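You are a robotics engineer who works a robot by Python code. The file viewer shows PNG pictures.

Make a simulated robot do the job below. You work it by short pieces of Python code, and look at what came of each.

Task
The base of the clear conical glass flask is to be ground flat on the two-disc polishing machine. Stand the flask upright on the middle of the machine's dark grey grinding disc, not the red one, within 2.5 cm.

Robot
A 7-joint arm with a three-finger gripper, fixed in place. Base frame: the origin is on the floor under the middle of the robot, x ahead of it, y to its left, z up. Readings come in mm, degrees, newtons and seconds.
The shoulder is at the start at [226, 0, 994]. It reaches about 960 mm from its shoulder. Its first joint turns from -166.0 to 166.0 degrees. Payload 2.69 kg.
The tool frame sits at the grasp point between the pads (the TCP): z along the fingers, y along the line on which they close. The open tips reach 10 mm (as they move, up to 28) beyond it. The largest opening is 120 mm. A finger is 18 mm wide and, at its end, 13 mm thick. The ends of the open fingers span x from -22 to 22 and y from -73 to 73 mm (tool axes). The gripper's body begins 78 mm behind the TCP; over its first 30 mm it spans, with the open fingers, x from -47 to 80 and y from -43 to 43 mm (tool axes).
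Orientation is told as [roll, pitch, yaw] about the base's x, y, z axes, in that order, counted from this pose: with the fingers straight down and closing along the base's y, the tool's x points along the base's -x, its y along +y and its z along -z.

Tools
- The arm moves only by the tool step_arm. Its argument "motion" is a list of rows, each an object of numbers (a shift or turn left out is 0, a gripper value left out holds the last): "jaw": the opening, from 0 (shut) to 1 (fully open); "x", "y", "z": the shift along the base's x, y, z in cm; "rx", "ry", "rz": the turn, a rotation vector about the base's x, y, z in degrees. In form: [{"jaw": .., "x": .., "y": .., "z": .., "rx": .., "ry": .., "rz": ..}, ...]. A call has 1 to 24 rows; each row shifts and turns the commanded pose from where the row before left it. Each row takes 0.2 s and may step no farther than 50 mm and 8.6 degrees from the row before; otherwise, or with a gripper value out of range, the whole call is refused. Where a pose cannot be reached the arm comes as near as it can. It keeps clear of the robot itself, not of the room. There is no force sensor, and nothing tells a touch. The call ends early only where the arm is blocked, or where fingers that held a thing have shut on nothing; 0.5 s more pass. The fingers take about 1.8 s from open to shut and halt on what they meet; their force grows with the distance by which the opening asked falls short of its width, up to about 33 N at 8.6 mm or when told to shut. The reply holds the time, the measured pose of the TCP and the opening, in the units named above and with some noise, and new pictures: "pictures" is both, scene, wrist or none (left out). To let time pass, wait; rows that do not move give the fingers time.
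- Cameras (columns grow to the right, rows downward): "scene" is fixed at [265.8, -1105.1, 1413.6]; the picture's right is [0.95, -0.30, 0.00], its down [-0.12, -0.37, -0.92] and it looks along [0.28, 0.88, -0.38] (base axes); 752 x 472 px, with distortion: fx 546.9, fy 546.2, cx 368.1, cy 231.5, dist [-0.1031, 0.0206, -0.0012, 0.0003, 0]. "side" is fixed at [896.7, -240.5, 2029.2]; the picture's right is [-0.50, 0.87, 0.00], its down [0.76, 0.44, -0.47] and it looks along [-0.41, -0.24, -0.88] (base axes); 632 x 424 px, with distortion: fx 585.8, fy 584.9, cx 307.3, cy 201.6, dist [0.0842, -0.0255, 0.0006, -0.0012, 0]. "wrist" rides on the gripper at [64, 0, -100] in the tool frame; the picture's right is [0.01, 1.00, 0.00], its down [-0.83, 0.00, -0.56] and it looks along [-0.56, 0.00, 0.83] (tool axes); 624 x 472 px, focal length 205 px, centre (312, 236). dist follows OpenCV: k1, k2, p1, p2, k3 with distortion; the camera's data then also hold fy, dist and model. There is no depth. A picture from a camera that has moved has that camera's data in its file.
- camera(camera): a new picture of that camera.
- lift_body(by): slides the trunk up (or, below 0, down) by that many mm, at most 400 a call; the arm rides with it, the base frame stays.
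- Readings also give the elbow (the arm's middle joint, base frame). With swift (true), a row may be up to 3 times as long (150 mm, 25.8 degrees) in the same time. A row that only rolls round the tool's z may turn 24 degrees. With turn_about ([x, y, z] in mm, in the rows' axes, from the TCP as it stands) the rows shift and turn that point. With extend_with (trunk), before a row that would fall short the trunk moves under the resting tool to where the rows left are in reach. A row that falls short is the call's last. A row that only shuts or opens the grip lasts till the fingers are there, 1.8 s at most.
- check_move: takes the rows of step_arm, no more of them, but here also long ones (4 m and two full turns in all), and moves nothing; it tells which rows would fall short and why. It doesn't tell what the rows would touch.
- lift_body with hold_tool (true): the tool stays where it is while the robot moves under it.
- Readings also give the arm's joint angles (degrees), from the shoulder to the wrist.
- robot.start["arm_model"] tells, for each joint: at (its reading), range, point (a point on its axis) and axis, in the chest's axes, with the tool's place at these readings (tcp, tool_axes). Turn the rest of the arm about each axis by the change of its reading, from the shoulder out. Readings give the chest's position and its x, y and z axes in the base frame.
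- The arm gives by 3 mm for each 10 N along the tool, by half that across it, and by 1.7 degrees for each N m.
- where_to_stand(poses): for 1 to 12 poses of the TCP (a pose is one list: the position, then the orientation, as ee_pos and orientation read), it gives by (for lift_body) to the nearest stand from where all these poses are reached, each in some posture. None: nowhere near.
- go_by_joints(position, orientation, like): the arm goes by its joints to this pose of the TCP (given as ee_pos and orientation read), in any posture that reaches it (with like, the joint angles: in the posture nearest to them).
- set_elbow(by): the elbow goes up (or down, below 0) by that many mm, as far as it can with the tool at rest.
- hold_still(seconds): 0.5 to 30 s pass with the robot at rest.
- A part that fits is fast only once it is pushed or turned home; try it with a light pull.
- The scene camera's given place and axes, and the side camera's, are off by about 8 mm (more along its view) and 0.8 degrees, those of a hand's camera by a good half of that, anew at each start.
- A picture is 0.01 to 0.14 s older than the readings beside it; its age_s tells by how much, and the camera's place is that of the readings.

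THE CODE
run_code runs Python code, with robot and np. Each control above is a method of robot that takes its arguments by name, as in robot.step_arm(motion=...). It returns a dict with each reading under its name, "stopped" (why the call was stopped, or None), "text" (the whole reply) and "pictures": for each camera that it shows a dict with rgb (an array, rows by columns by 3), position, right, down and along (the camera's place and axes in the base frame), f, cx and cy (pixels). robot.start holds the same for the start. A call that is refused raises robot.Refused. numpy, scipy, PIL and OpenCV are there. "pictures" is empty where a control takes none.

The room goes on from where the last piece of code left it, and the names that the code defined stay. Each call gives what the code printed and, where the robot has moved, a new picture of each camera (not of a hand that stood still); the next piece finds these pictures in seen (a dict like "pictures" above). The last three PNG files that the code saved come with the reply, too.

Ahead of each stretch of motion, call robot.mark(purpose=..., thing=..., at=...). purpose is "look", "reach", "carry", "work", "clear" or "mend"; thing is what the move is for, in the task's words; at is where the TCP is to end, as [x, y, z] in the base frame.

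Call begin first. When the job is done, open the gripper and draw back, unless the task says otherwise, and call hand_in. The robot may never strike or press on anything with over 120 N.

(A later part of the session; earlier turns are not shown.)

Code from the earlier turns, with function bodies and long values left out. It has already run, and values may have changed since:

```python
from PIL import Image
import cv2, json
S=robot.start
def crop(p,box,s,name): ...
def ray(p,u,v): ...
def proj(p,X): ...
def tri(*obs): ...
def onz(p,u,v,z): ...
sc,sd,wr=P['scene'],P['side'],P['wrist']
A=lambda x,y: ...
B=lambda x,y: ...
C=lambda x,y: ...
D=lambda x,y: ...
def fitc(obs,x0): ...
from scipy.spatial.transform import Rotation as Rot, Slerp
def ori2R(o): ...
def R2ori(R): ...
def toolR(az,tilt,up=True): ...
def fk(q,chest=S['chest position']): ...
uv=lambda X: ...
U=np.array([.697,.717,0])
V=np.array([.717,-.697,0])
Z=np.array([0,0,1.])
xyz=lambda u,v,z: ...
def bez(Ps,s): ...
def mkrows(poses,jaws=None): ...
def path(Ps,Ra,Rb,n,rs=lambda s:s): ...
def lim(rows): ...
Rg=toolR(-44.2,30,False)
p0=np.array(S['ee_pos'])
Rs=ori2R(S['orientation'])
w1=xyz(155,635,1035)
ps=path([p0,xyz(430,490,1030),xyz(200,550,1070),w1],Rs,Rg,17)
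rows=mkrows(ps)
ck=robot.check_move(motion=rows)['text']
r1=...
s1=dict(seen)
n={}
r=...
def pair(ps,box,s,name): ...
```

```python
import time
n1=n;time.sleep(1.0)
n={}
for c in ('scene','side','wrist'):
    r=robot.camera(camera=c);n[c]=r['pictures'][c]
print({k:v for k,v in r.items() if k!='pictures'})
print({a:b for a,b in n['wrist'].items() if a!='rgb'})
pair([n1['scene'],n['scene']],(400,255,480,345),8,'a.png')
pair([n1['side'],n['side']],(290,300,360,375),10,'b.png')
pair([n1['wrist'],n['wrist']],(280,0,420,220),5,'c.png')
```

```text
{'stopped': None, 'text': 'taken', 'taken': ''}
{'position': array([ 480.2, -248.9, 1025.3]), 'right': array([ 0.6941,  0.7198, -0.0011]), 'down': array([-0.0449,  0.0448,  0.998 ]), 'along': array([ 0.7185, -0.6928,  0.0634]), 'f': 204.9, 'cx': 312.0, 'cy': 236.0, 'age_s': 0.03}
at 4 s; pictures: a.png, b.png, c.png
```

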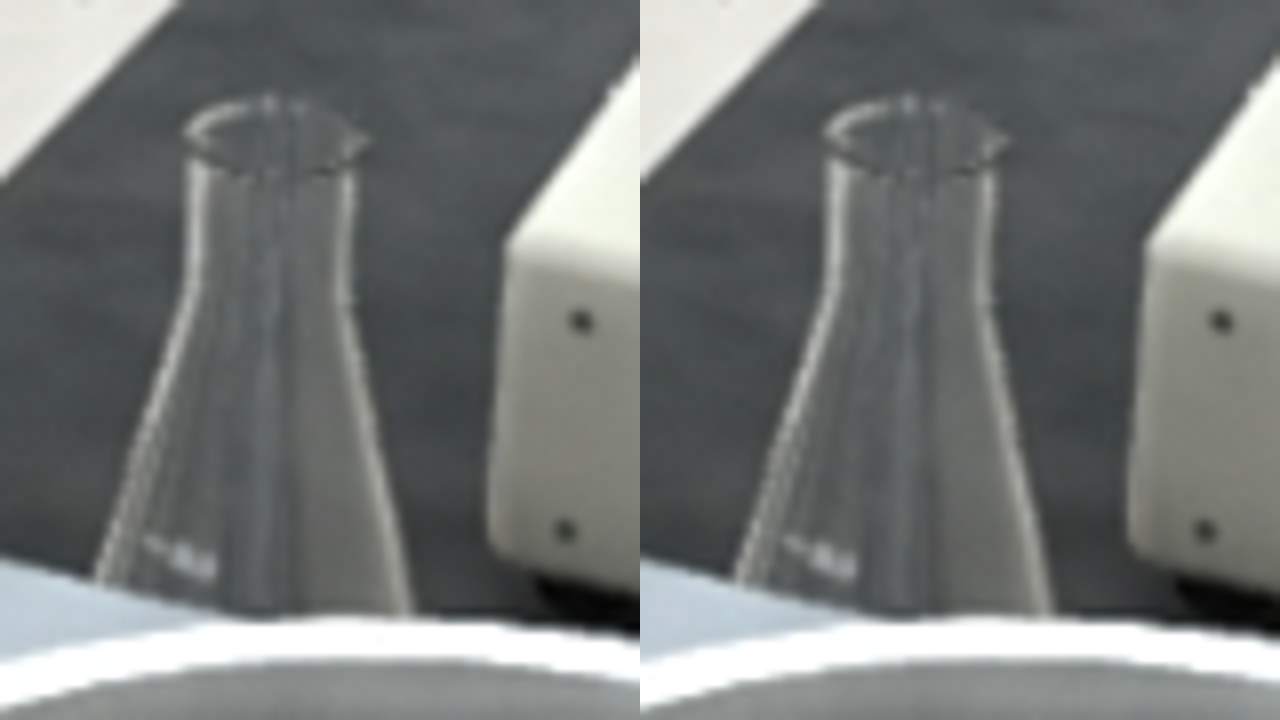

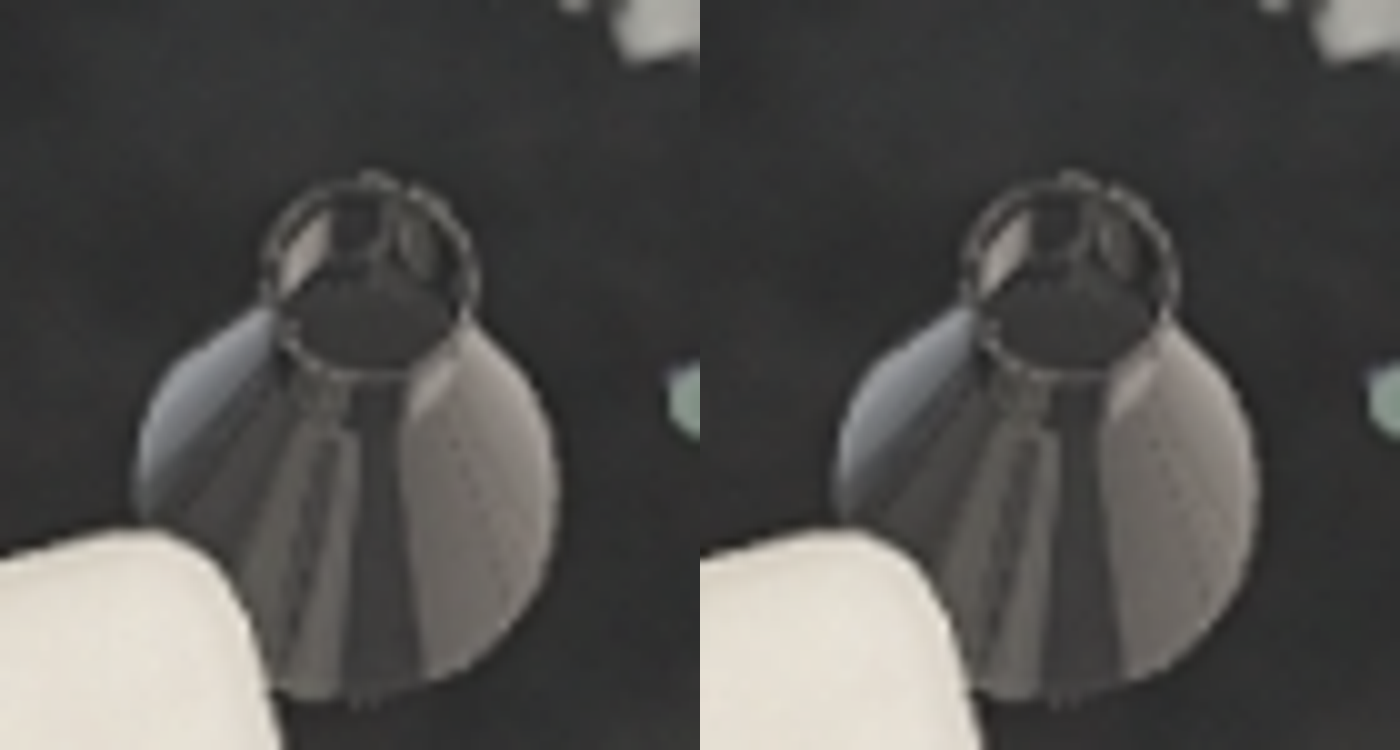

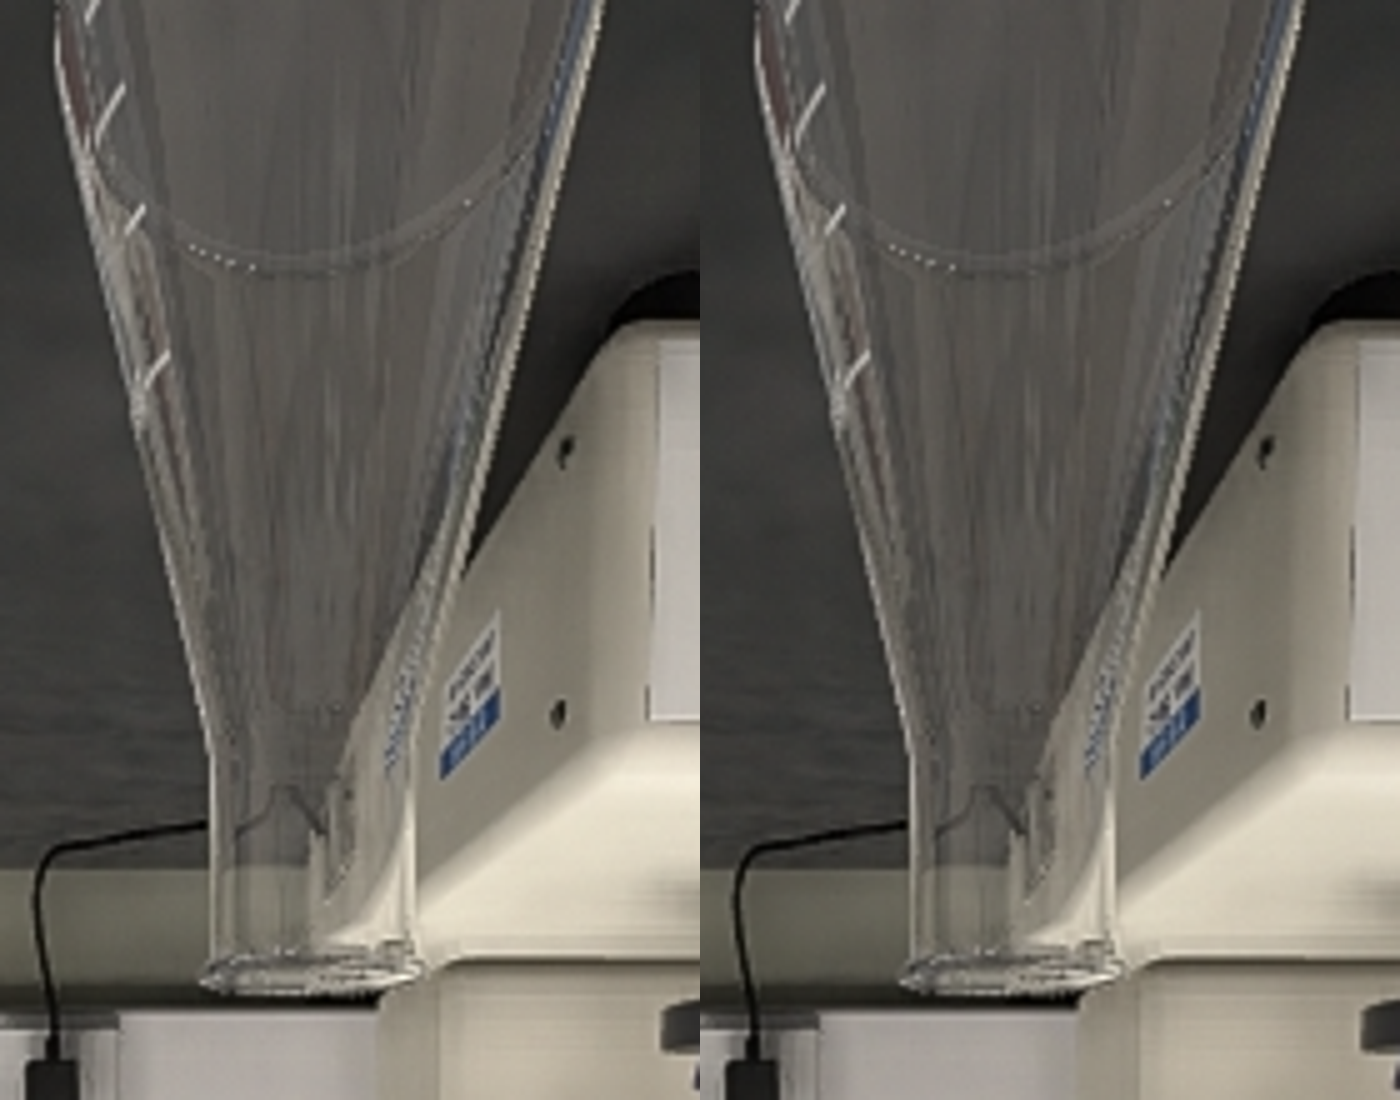

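```python
w=n['wrist'];w0=r1['pictures']['wrist']
o_sc=(sc,400+277/8-.5,255+137/8-.5);o_sd=(sd,290+37.1-.5,300+27.8-.5);o_w=(w,280+313/5-.5,972/5-.5)
print('fixed',tri(o_sc,o_sd),uv(tri(o_sc,o_sd)[0]))
print('all',tri(o_sc,o_sd,o_w),'w+side',tri(o_sd,o_w),'w+scene',tri(o_sc,o_w))
o0=[(sc,400+461/8-.5,260+215/8-.5),(sd,250+45.6-.5,285+33.6-.5),(w0,265+198/4-.5,794/4-.5)]
print('old',tri(*o0),tri(*o0[1:]),tri(o0[0],o0[2]))
for dia in (37,38,38.8):
    o,d=ray(*o_w);dep=dia*204.9/((428-198)/5)*np.sqrt(1+((o_w[1]-312)/204.9)**2);print(dia,o+d*dep/(d@w['along']))
Rm=ori2R(r1['orientation']);pm=np.array(r1['ee_pos'])
tips=[pm+Rm@np.array(t) for t in [(0,-60,10),(0,-73,10),(9,-60,10),(-9,-60,10),(22,60,10),(-22,60,10),(22,73,10),(-22,73,10),(64,0,-100)]]
def ov(p,box,s,pts,name):
    im=Image.fromarray(p['rgb']).crop(box); im=np.array(im.resize((im.width*s,im.height*s),Image.BICUBIC))
    for u,v in proj(p,pts): cv2.circle(im,(int((u+.5-box[0])*s),int((v+.5-box[1])*s)),3,(255,0,0),-1)
    Image.fromarray(im).save(name)
ov(n['scene'],(310,180,440,300),8,tips,'a.png');ov(n['side'],(320,235,450,355),8,tips,'b.png');ov(w,(0,0,624,400),2,tips[:-1],'c.png')
```

```text
fixed (array([ 619. , -358.5, 1000.9]), [1.2, 1.2]) (174, 694, 1001)
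all (array([ 621. , -355.4, 1000.5]), [2.0, 3.9, 4.3]) w+side (array([ 622.6, -355.8, 1001.5]), [3.9, 3.9]) w+scene (array([ 621.4, -351.4,  999.4]), [1.8, 1.8])
old (array([ 637.5, -409.8,  998.5]), [2.6, 7.9, 8.9]) (array([ 639.1, -410.1, 1000.2]), [8.2, 8.2]) (array([ 640.2, -402.5,  995.6]), [3.2, 3.2])
37 [ 618.37713177 -348.20255023 1001.68172636]
38 [ 622.11164885 -350.88640294 1001.04339464]
38.8 [ 625.09926251 -353.0334851  1000.53272927]
at 4 s; pictures: a.png, b.png, c.png
```

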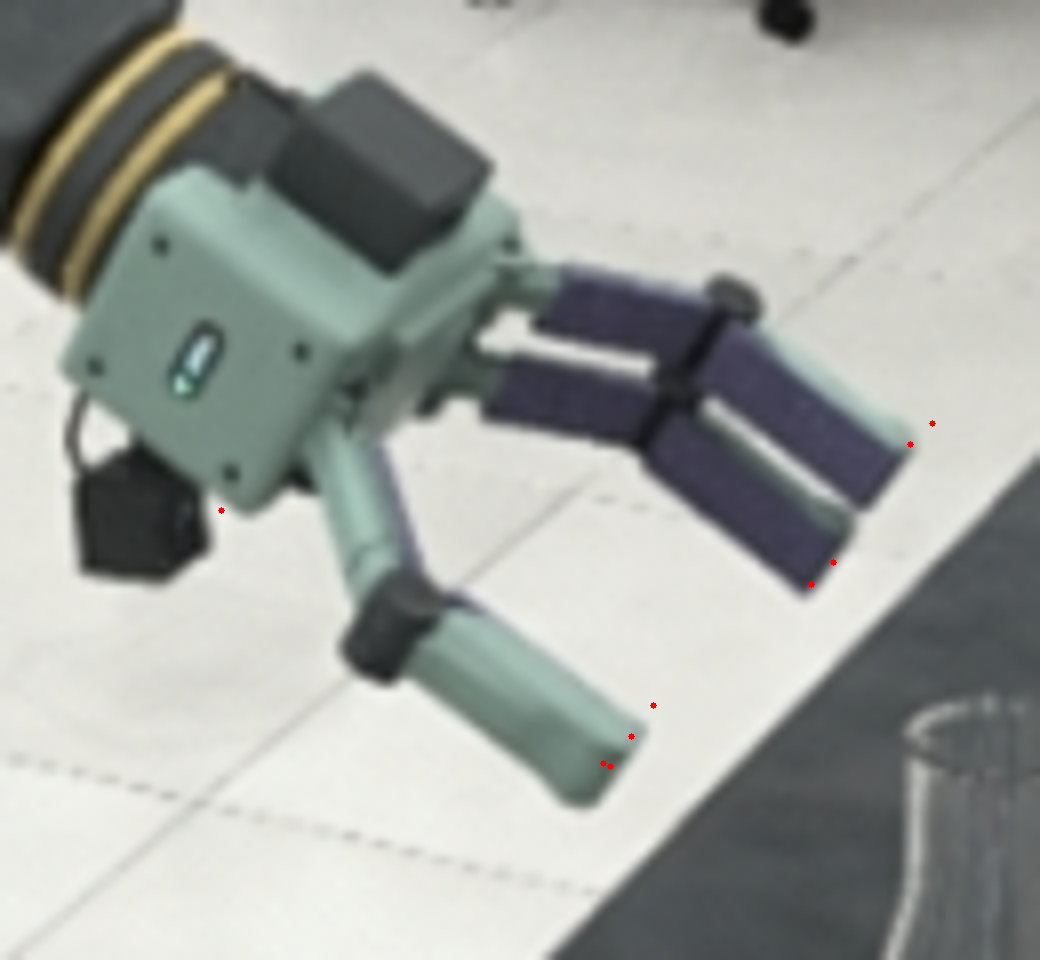

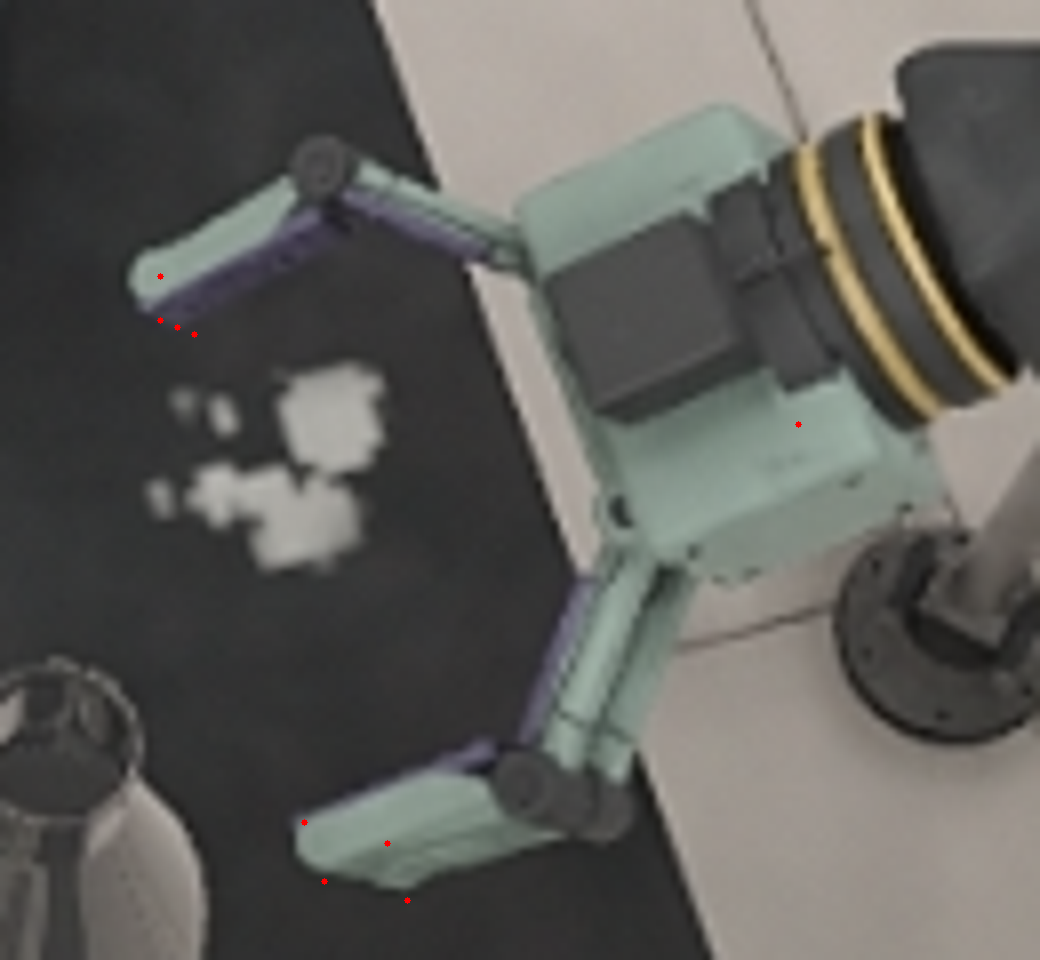

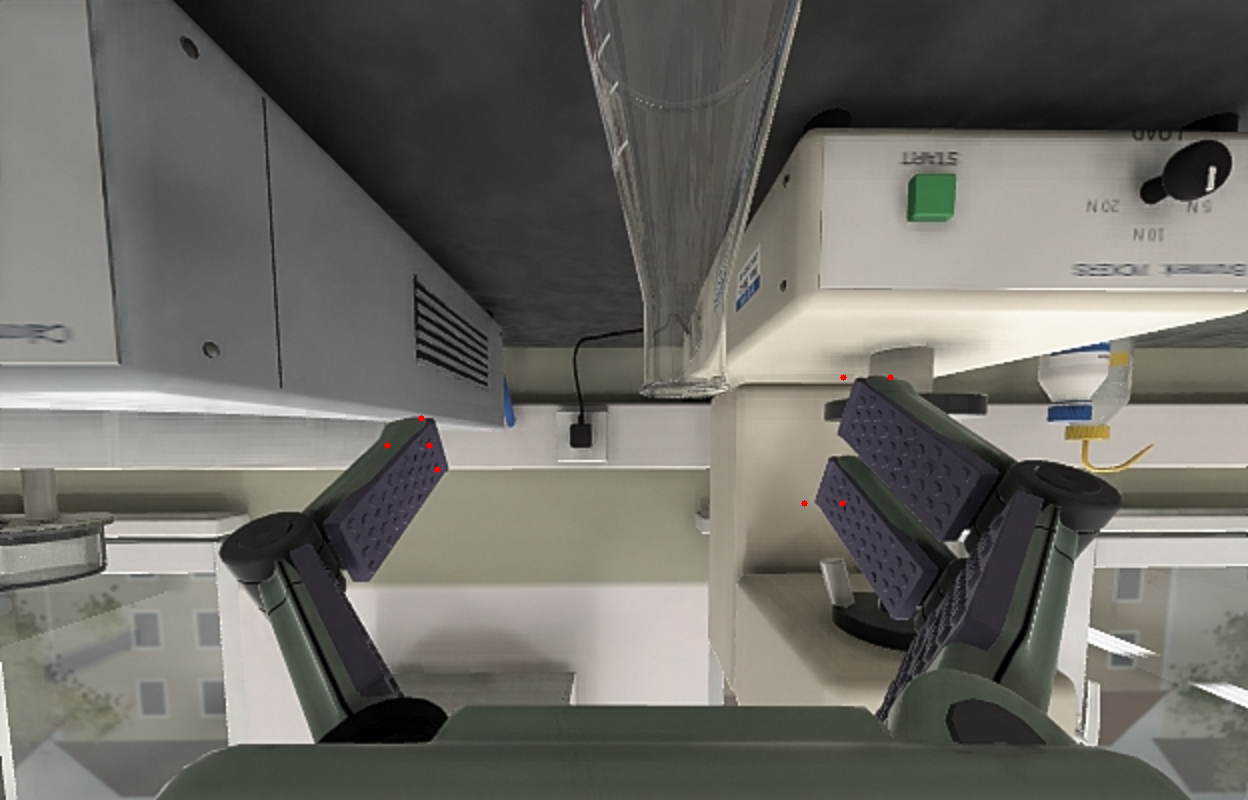

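```python
cs=lambda o:(o[0],o[1]+.7,o[2]-1.5);cd=lambda o:(o[0],o[1]+1.5,o[2]+1.5);cw=lambda o:(o[0],o[1]-5,o[2])
F,e=tri(cs(o_sc),cd(o_sd),cw(o_w));print(F,e,uv(F))
g=np.array([F[0],F[1],982.5])-V*1.5
ps=path([pm,pm+U*18+V*18-Z*14,g-Rg[:,2]*25,g],Rg,Rg,6)
rows=mkrows(ps,[.95,.88,.81,.74,.67,.62]);print(lim(rows))
ck=robot.check_move(motion=rows)['text'];print(ck)
if 'every row' in ck and np.linalg.norm(F-[620,-355,1002])<5:
    robot.mark(purpose='reach',thing='clear conical glass flask',at=g.round().tolist())
    r2=robot.step_arm(motion=rows,pictures='both');print(r2['text'])
```

```text
[ 620.9 -355.  1001.3] [0.8, 0.6, 0.6] (178, 693, 1001)
(np.float64(1.7987832165105389), np.float64(0.0))
every row is in reach
time_s: 5.6
ee_pos: [619.2, -354.5, 987.2]
orientation: [0.1, -59.7, -44.5]
grip_width: 74.1
joint angles: [106.7, 90.6, -69.8, 134.3, -131.7, 83.5, -110.1]
elbow: [154.1, -355.8, 1011.2]
joints allow a turn about the tool's z of: [320.0, -70.0]
trunk travel left (down, up): [-571.0, 42.0]
chest position: [126.1, -0.3, 994.1]
chest axes: [[1.0, 0.0, 0.0001], [0.0, 1.0, 0.0], [-0.0001, 0.0, 1.0]]
at 6 s; pictures: scene, wrist, side
```

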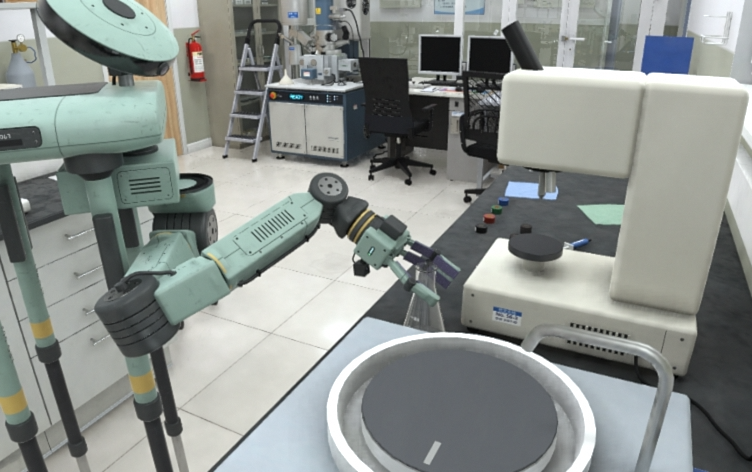

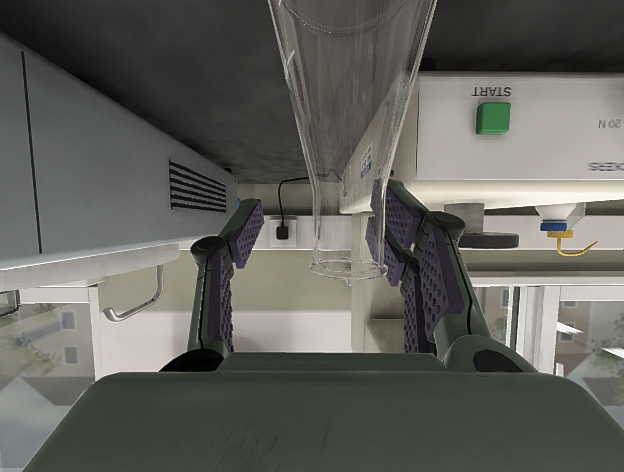

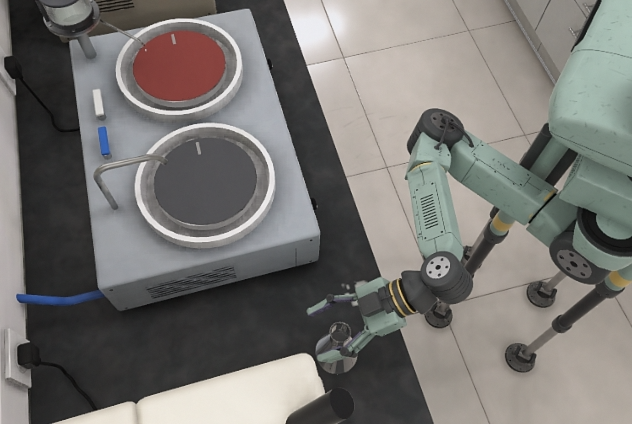

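```python
s2=dict(seen);nprev=n
def snap():
    return {c:robot.camera(camera=c)['pictures'][c] for c in ('scene','side','wrist')}
n=snap()
print({a:b for a,b in n['wrist'].items() if a!='rgb'})
pair([r2['pictures']['scene'],s2['scene'],n['scene']],(390,230,470,345),6,'a.png')
pair([nprev['side'],s2['side'],n['side']],(295,280,385,385),6,'b.png')
pair([r2['pictures']['wrist'],s2['wrist'],n['wrist']],(190,0,480,380),2,'c.png')
```

```text
{'position': array([ 534. , -271.7,  981.3]), 'right': array([ 0.6957,  0.7184, -0.0019]), 'down': array([-0.0423,  0.0437,  0.9981]), 'along': array([ 0.7171, -0.6943,  0.0608]), 'f': 204.9, 'cx': 312.0, 'cy': 236.0, 'age_s': 0.032}
at 6 s; pictures: a.png, b.png, c.png
```

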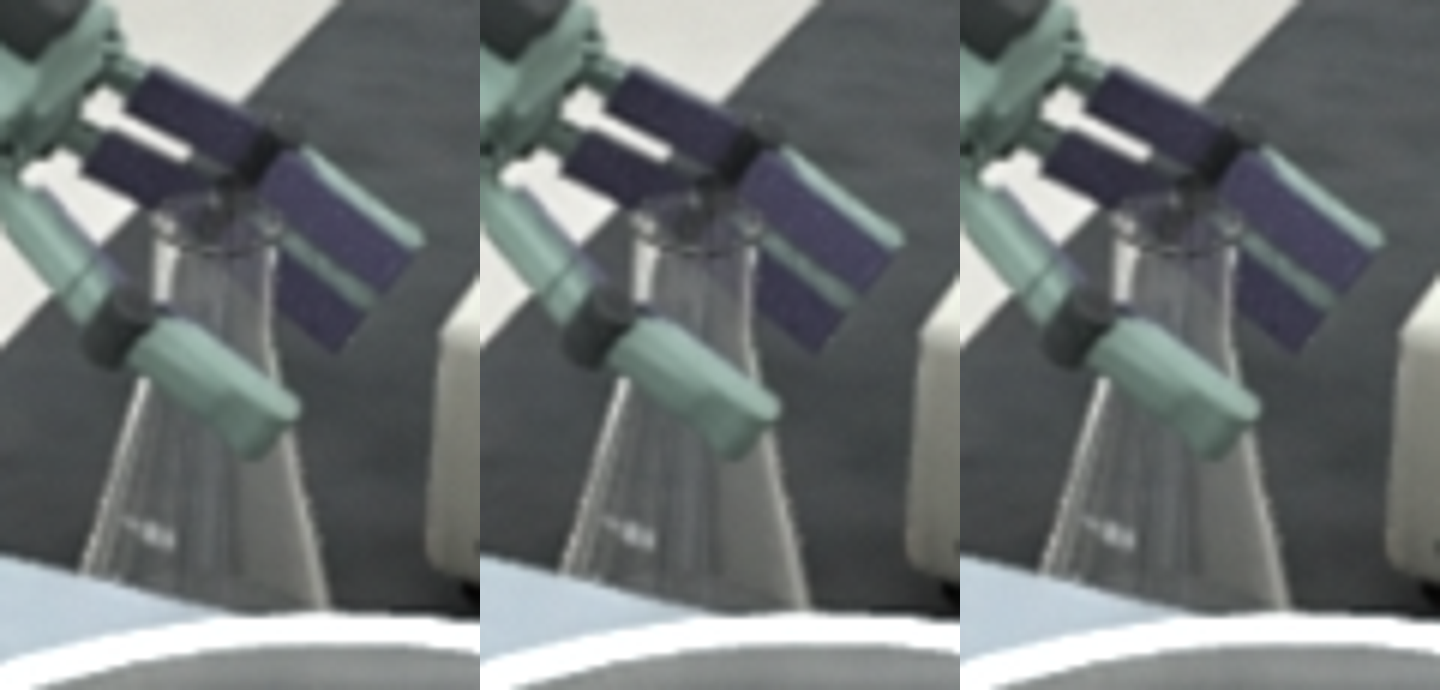

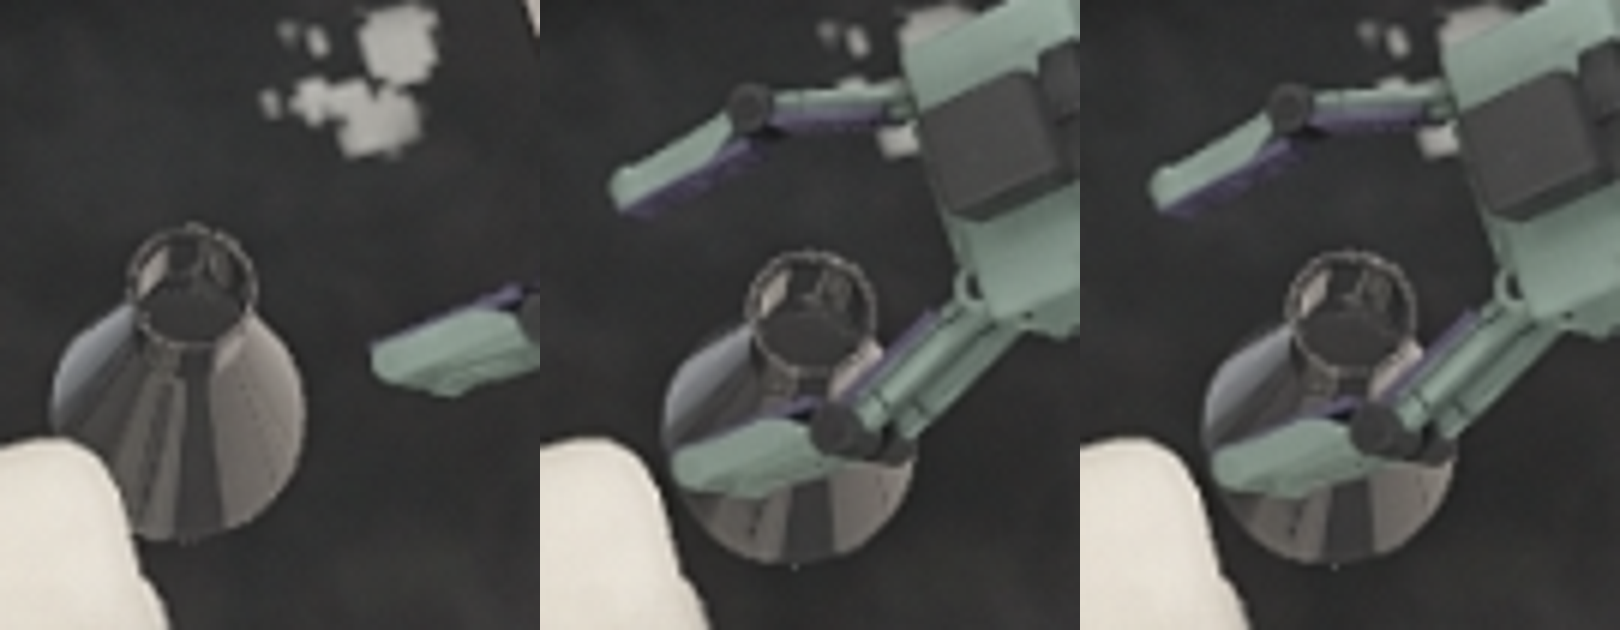

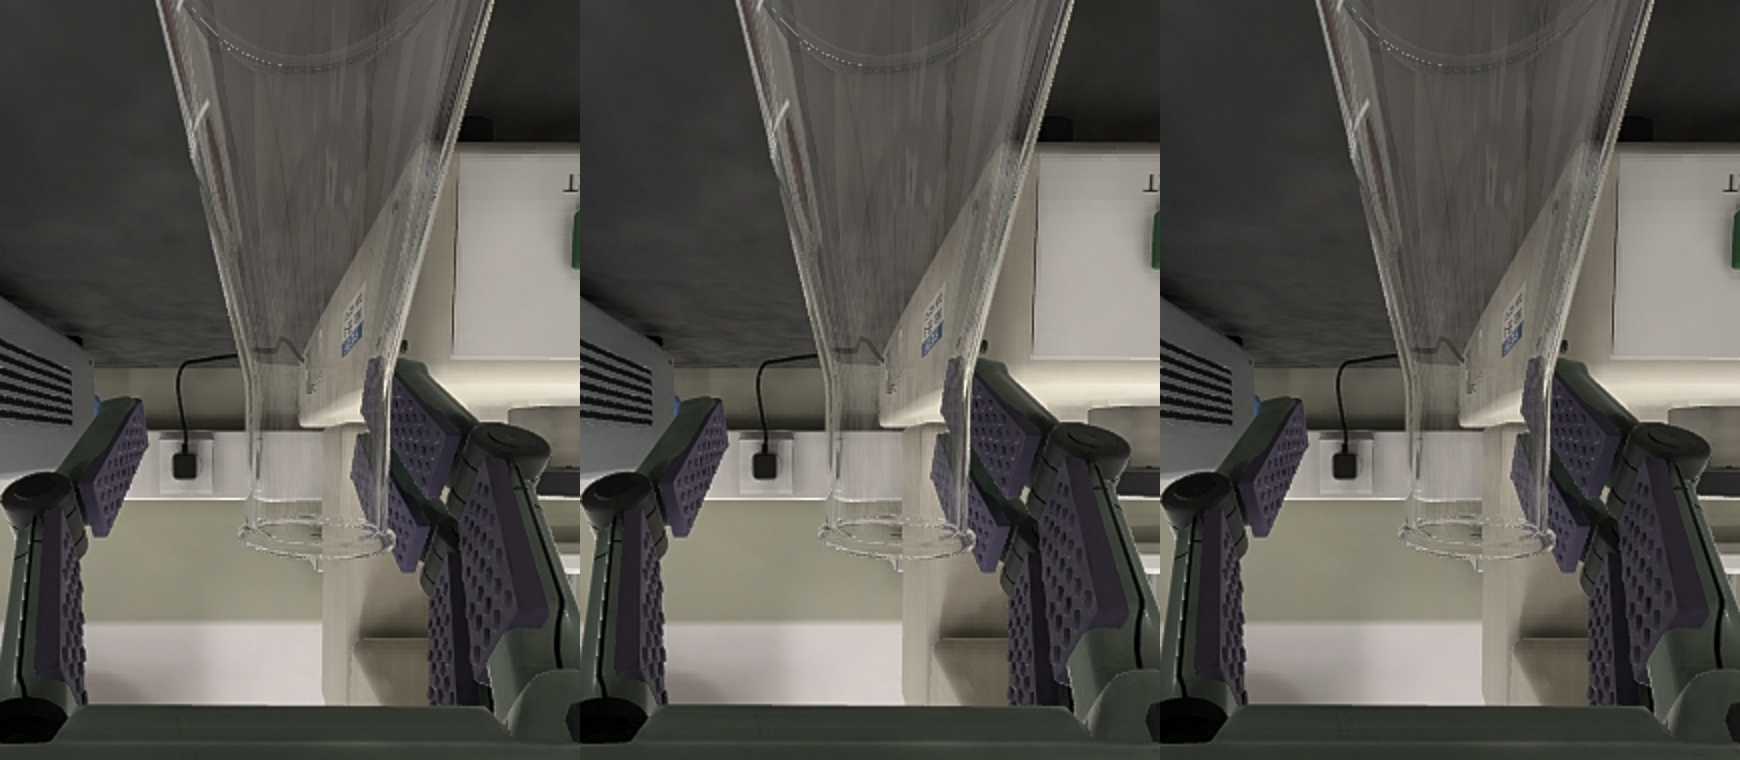

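```python
w=n['wrist']
o_sc=(sc,390+218/6-.5,230+223/6-.5);o_sd=(sd,295+(812-540)/6-.5,280+312/6-.5);o_w=(w,190+316/2-.5,537/2-.5)
cw=lambda o:(o[0],o[1]-6,o[2])
F,e=tri(cs(o_sc),cd(o_sd),cw(o_w));print(F,e,uv(F),tri(cs(o_sc),cd(o_sd)))
o,d=ray(*cw(o_w));dep=37.8*204.9/(155/2)*np.sqrt(1+((o_w[1]-312)/204.9)**2)*1.017;print(o+d*dep/(d@w['along']))
for r in (S,r1,r2): print(r['ee_pos'],fk(r['joint angles'],r['chest position'])[0].round(1), (r['pictures']['wrist']['position']-ori2R(r['orientation'])@np.array([64,0,-100])).round(1))
print('cmd',w1,w1+g-pm)
pm2=np.array(r2['ee_pos']);Rm=ori2R(r2['orientation'])
crop(w,(200,130,470,320),5,'a.png')
```

```text
[ 615.9 -331.2 1002.2] [1.1, 0.5, 1.1] (192, 672, 1002) (array([ 615.8, -331.4, 1001. ]), [0.3, 0.3])
[ 617.6218749  -331.94624502 1003.62275045]
[739.2, 112.7, 958.7] [740.2 115.1 958.8] [740.  113.1 956.6]
[564.7, -329.7, 1030.0] [ 564.7 -330.6 1031. ] [ 565.3 -331.8 1030.4]
[619.2, -354.5, 987.2] [ 619.  -354.8  986.2] [ 618.7 -354.7  986.1]
cmd [ 563.33 -331.46 1035.  ] [ 618.4545 -355.7145  987.5   ]
at 6 s; pictures: a.png
```

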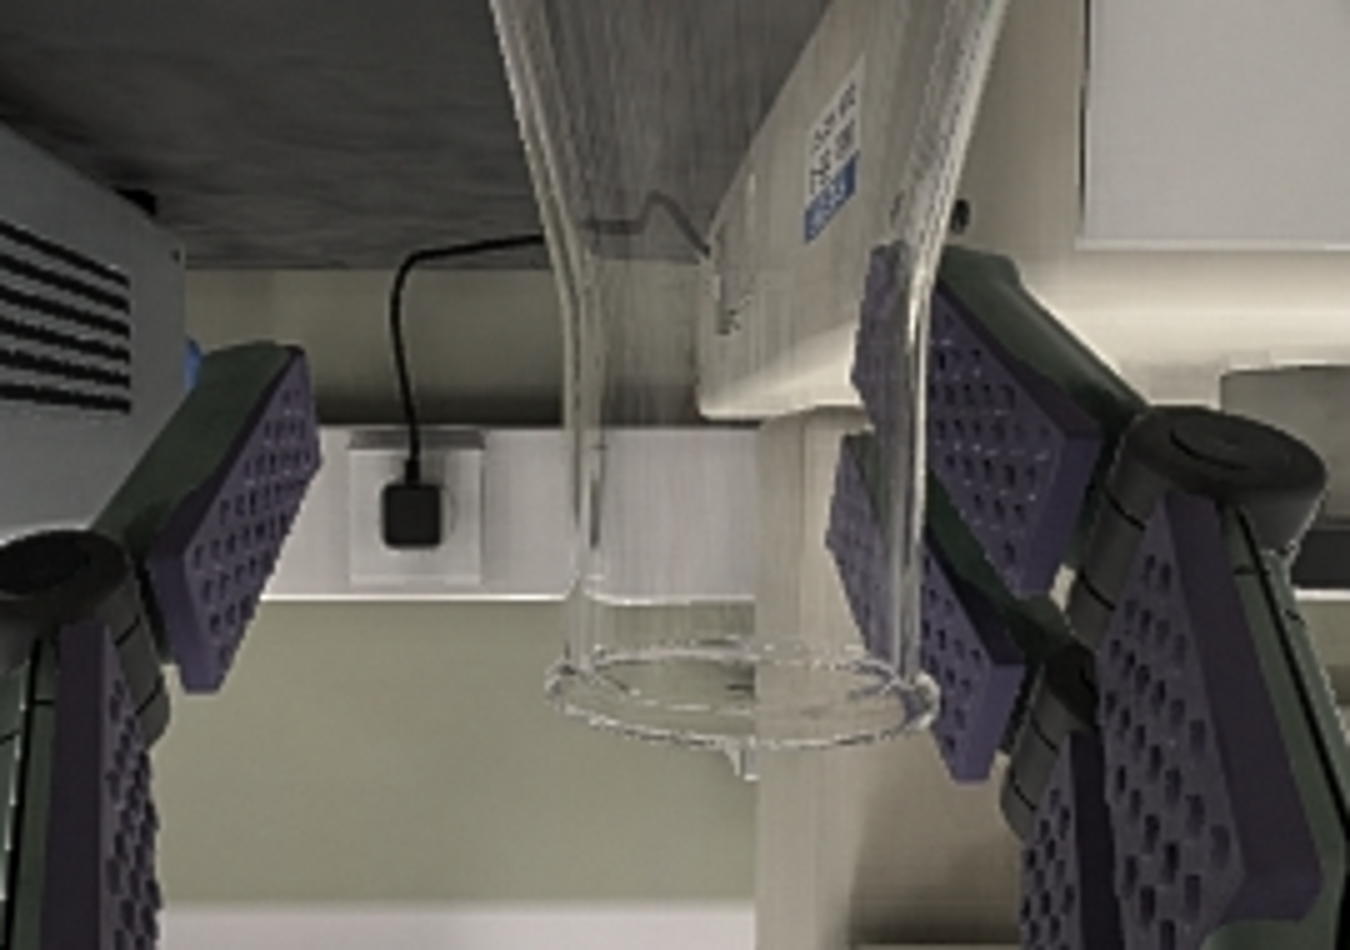

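```python
cur=np.array([618.9,-354.8,986.7]);g=np.array([615.6,-330.8,981.5])
ps=path([cur,g],Rg,Rg,3);rows=mkrows(ps,[.58,.52,.46])
robot.mark(purpose='reach',thing='clear conical glass flask',at=g.round().tolist())
r3=robot.step_arm(motion=rows,pictures='both');print(r3['text'])
crop(r3['pictures']['wrist'],(180,130,450,320),5,'a.png')
crop(robot.camera(camera='side')['pictures']['side'],(300,280,400,385),8,'b.png')
```

```text
time_s: 6.6
ee_pos: [616.1, -330.4, 980.9]
orientation: [0.4, -59.7, -44.6]
grip_width: 55.0
joint angles: [105.3, 90.6, -69.8, 137.6, -132.3, 86.6, -106.9]
elbow: [165.1, -355.9, 1010.6]
joints allow a turn about the tool's z of: [320.0, -70.0]
trunk travel left (down, up): [-571.0, 42.0]
chest position: [126.7, 0.3, 993.9]
chest axes: [[1.0, 0.0, 0.0], [0.0, 1.0, 0.0], [0.0, 0.0, 1.0]]
at 7 s; pictures: scene, wrist, side, a.png, b.png
```

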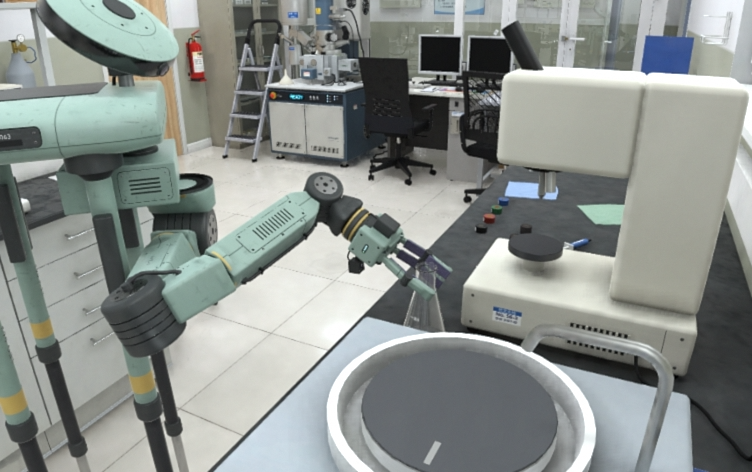

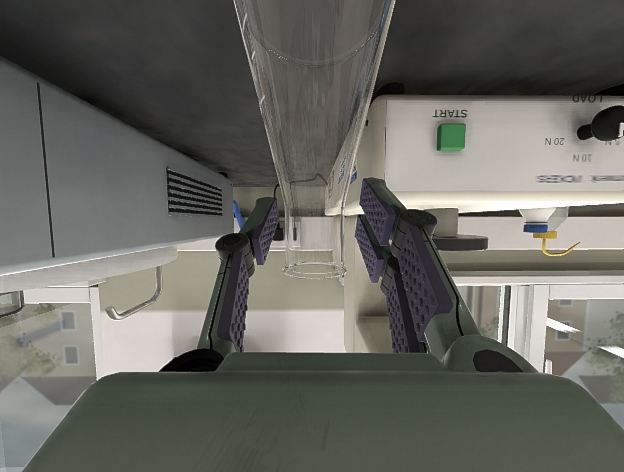

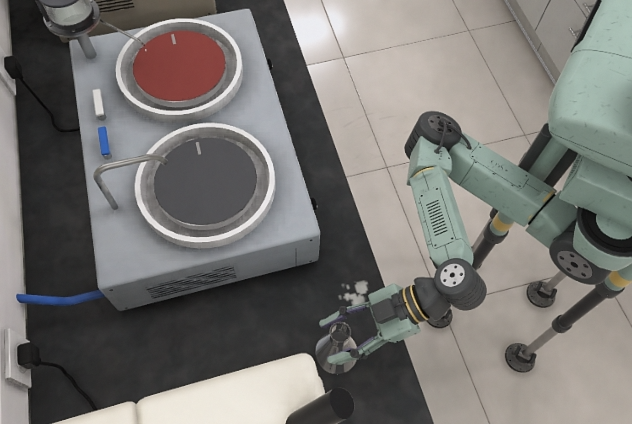

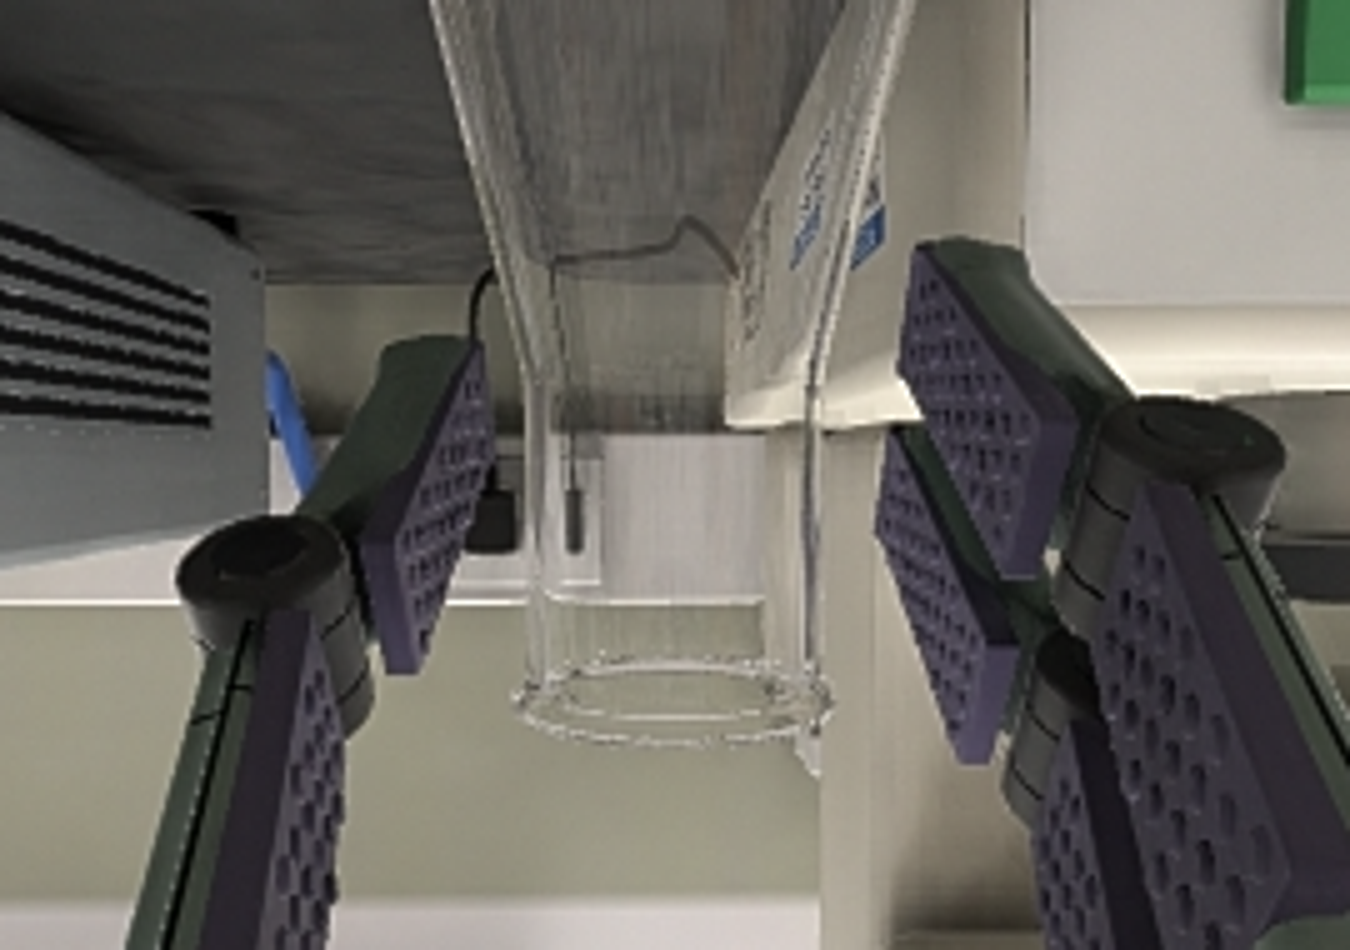

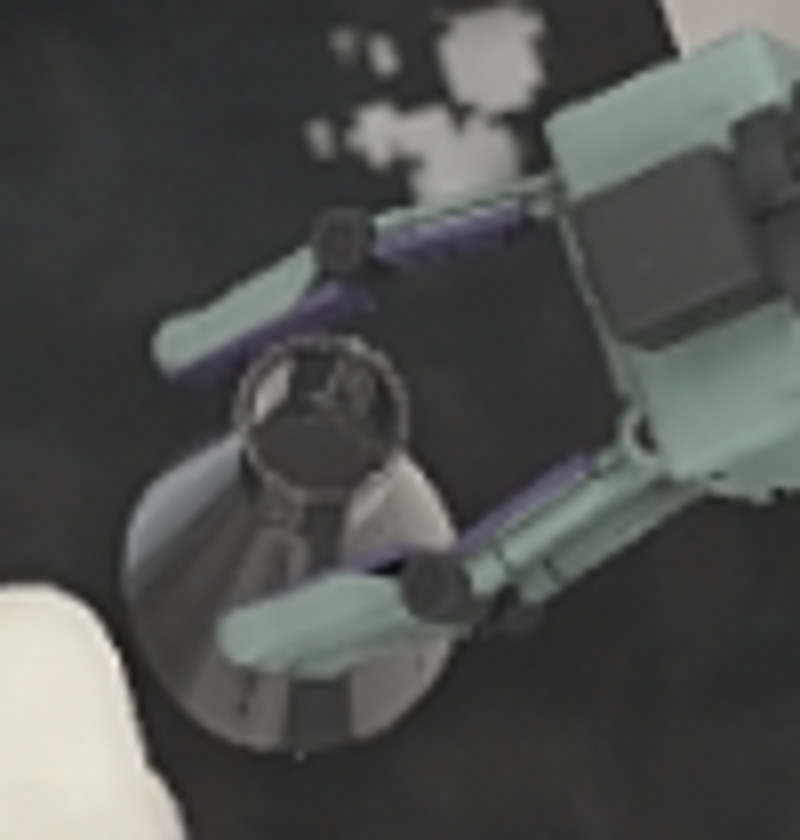

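```python
r4=robot.step_arm(motion=[dict(jaw=.23)],pictures='both');print(r4['text'])
pair([r3['pictures']['wrist'],r4['pictures']['wrist']],(200,0,440,320),3,'a.png')
pair([r3['pictures']['scene'],r4['pictures']['scene']],(380,230,470,345),8,'b.png')
```

```text
time_s: 7.9
ee_pos: [617.8, -329.1, 982.5]
orientation: [0.5, -60.1, -44.6]
grip_width: 35.0
joint angles: [105.3, 90.7, -69.7, 137.7, -132.5, 86.6, -106.8]
elbow: [165.1, -355.9, 1010.6]
joints allow a turn about the tool's z of: [320.0, -70.0]
trunk travel left (down, up): [-571.0, 42.0]
chest position: [126.6, 0.4, 994.0]
chest axes: [[1.0, 0.0, 0.0002], [0.0, 1.0, -0.0001], [-0.0002, 0.0001, 1.0]]
at 8 s; pictures: scene, wrist, side, a.png, b.png
```

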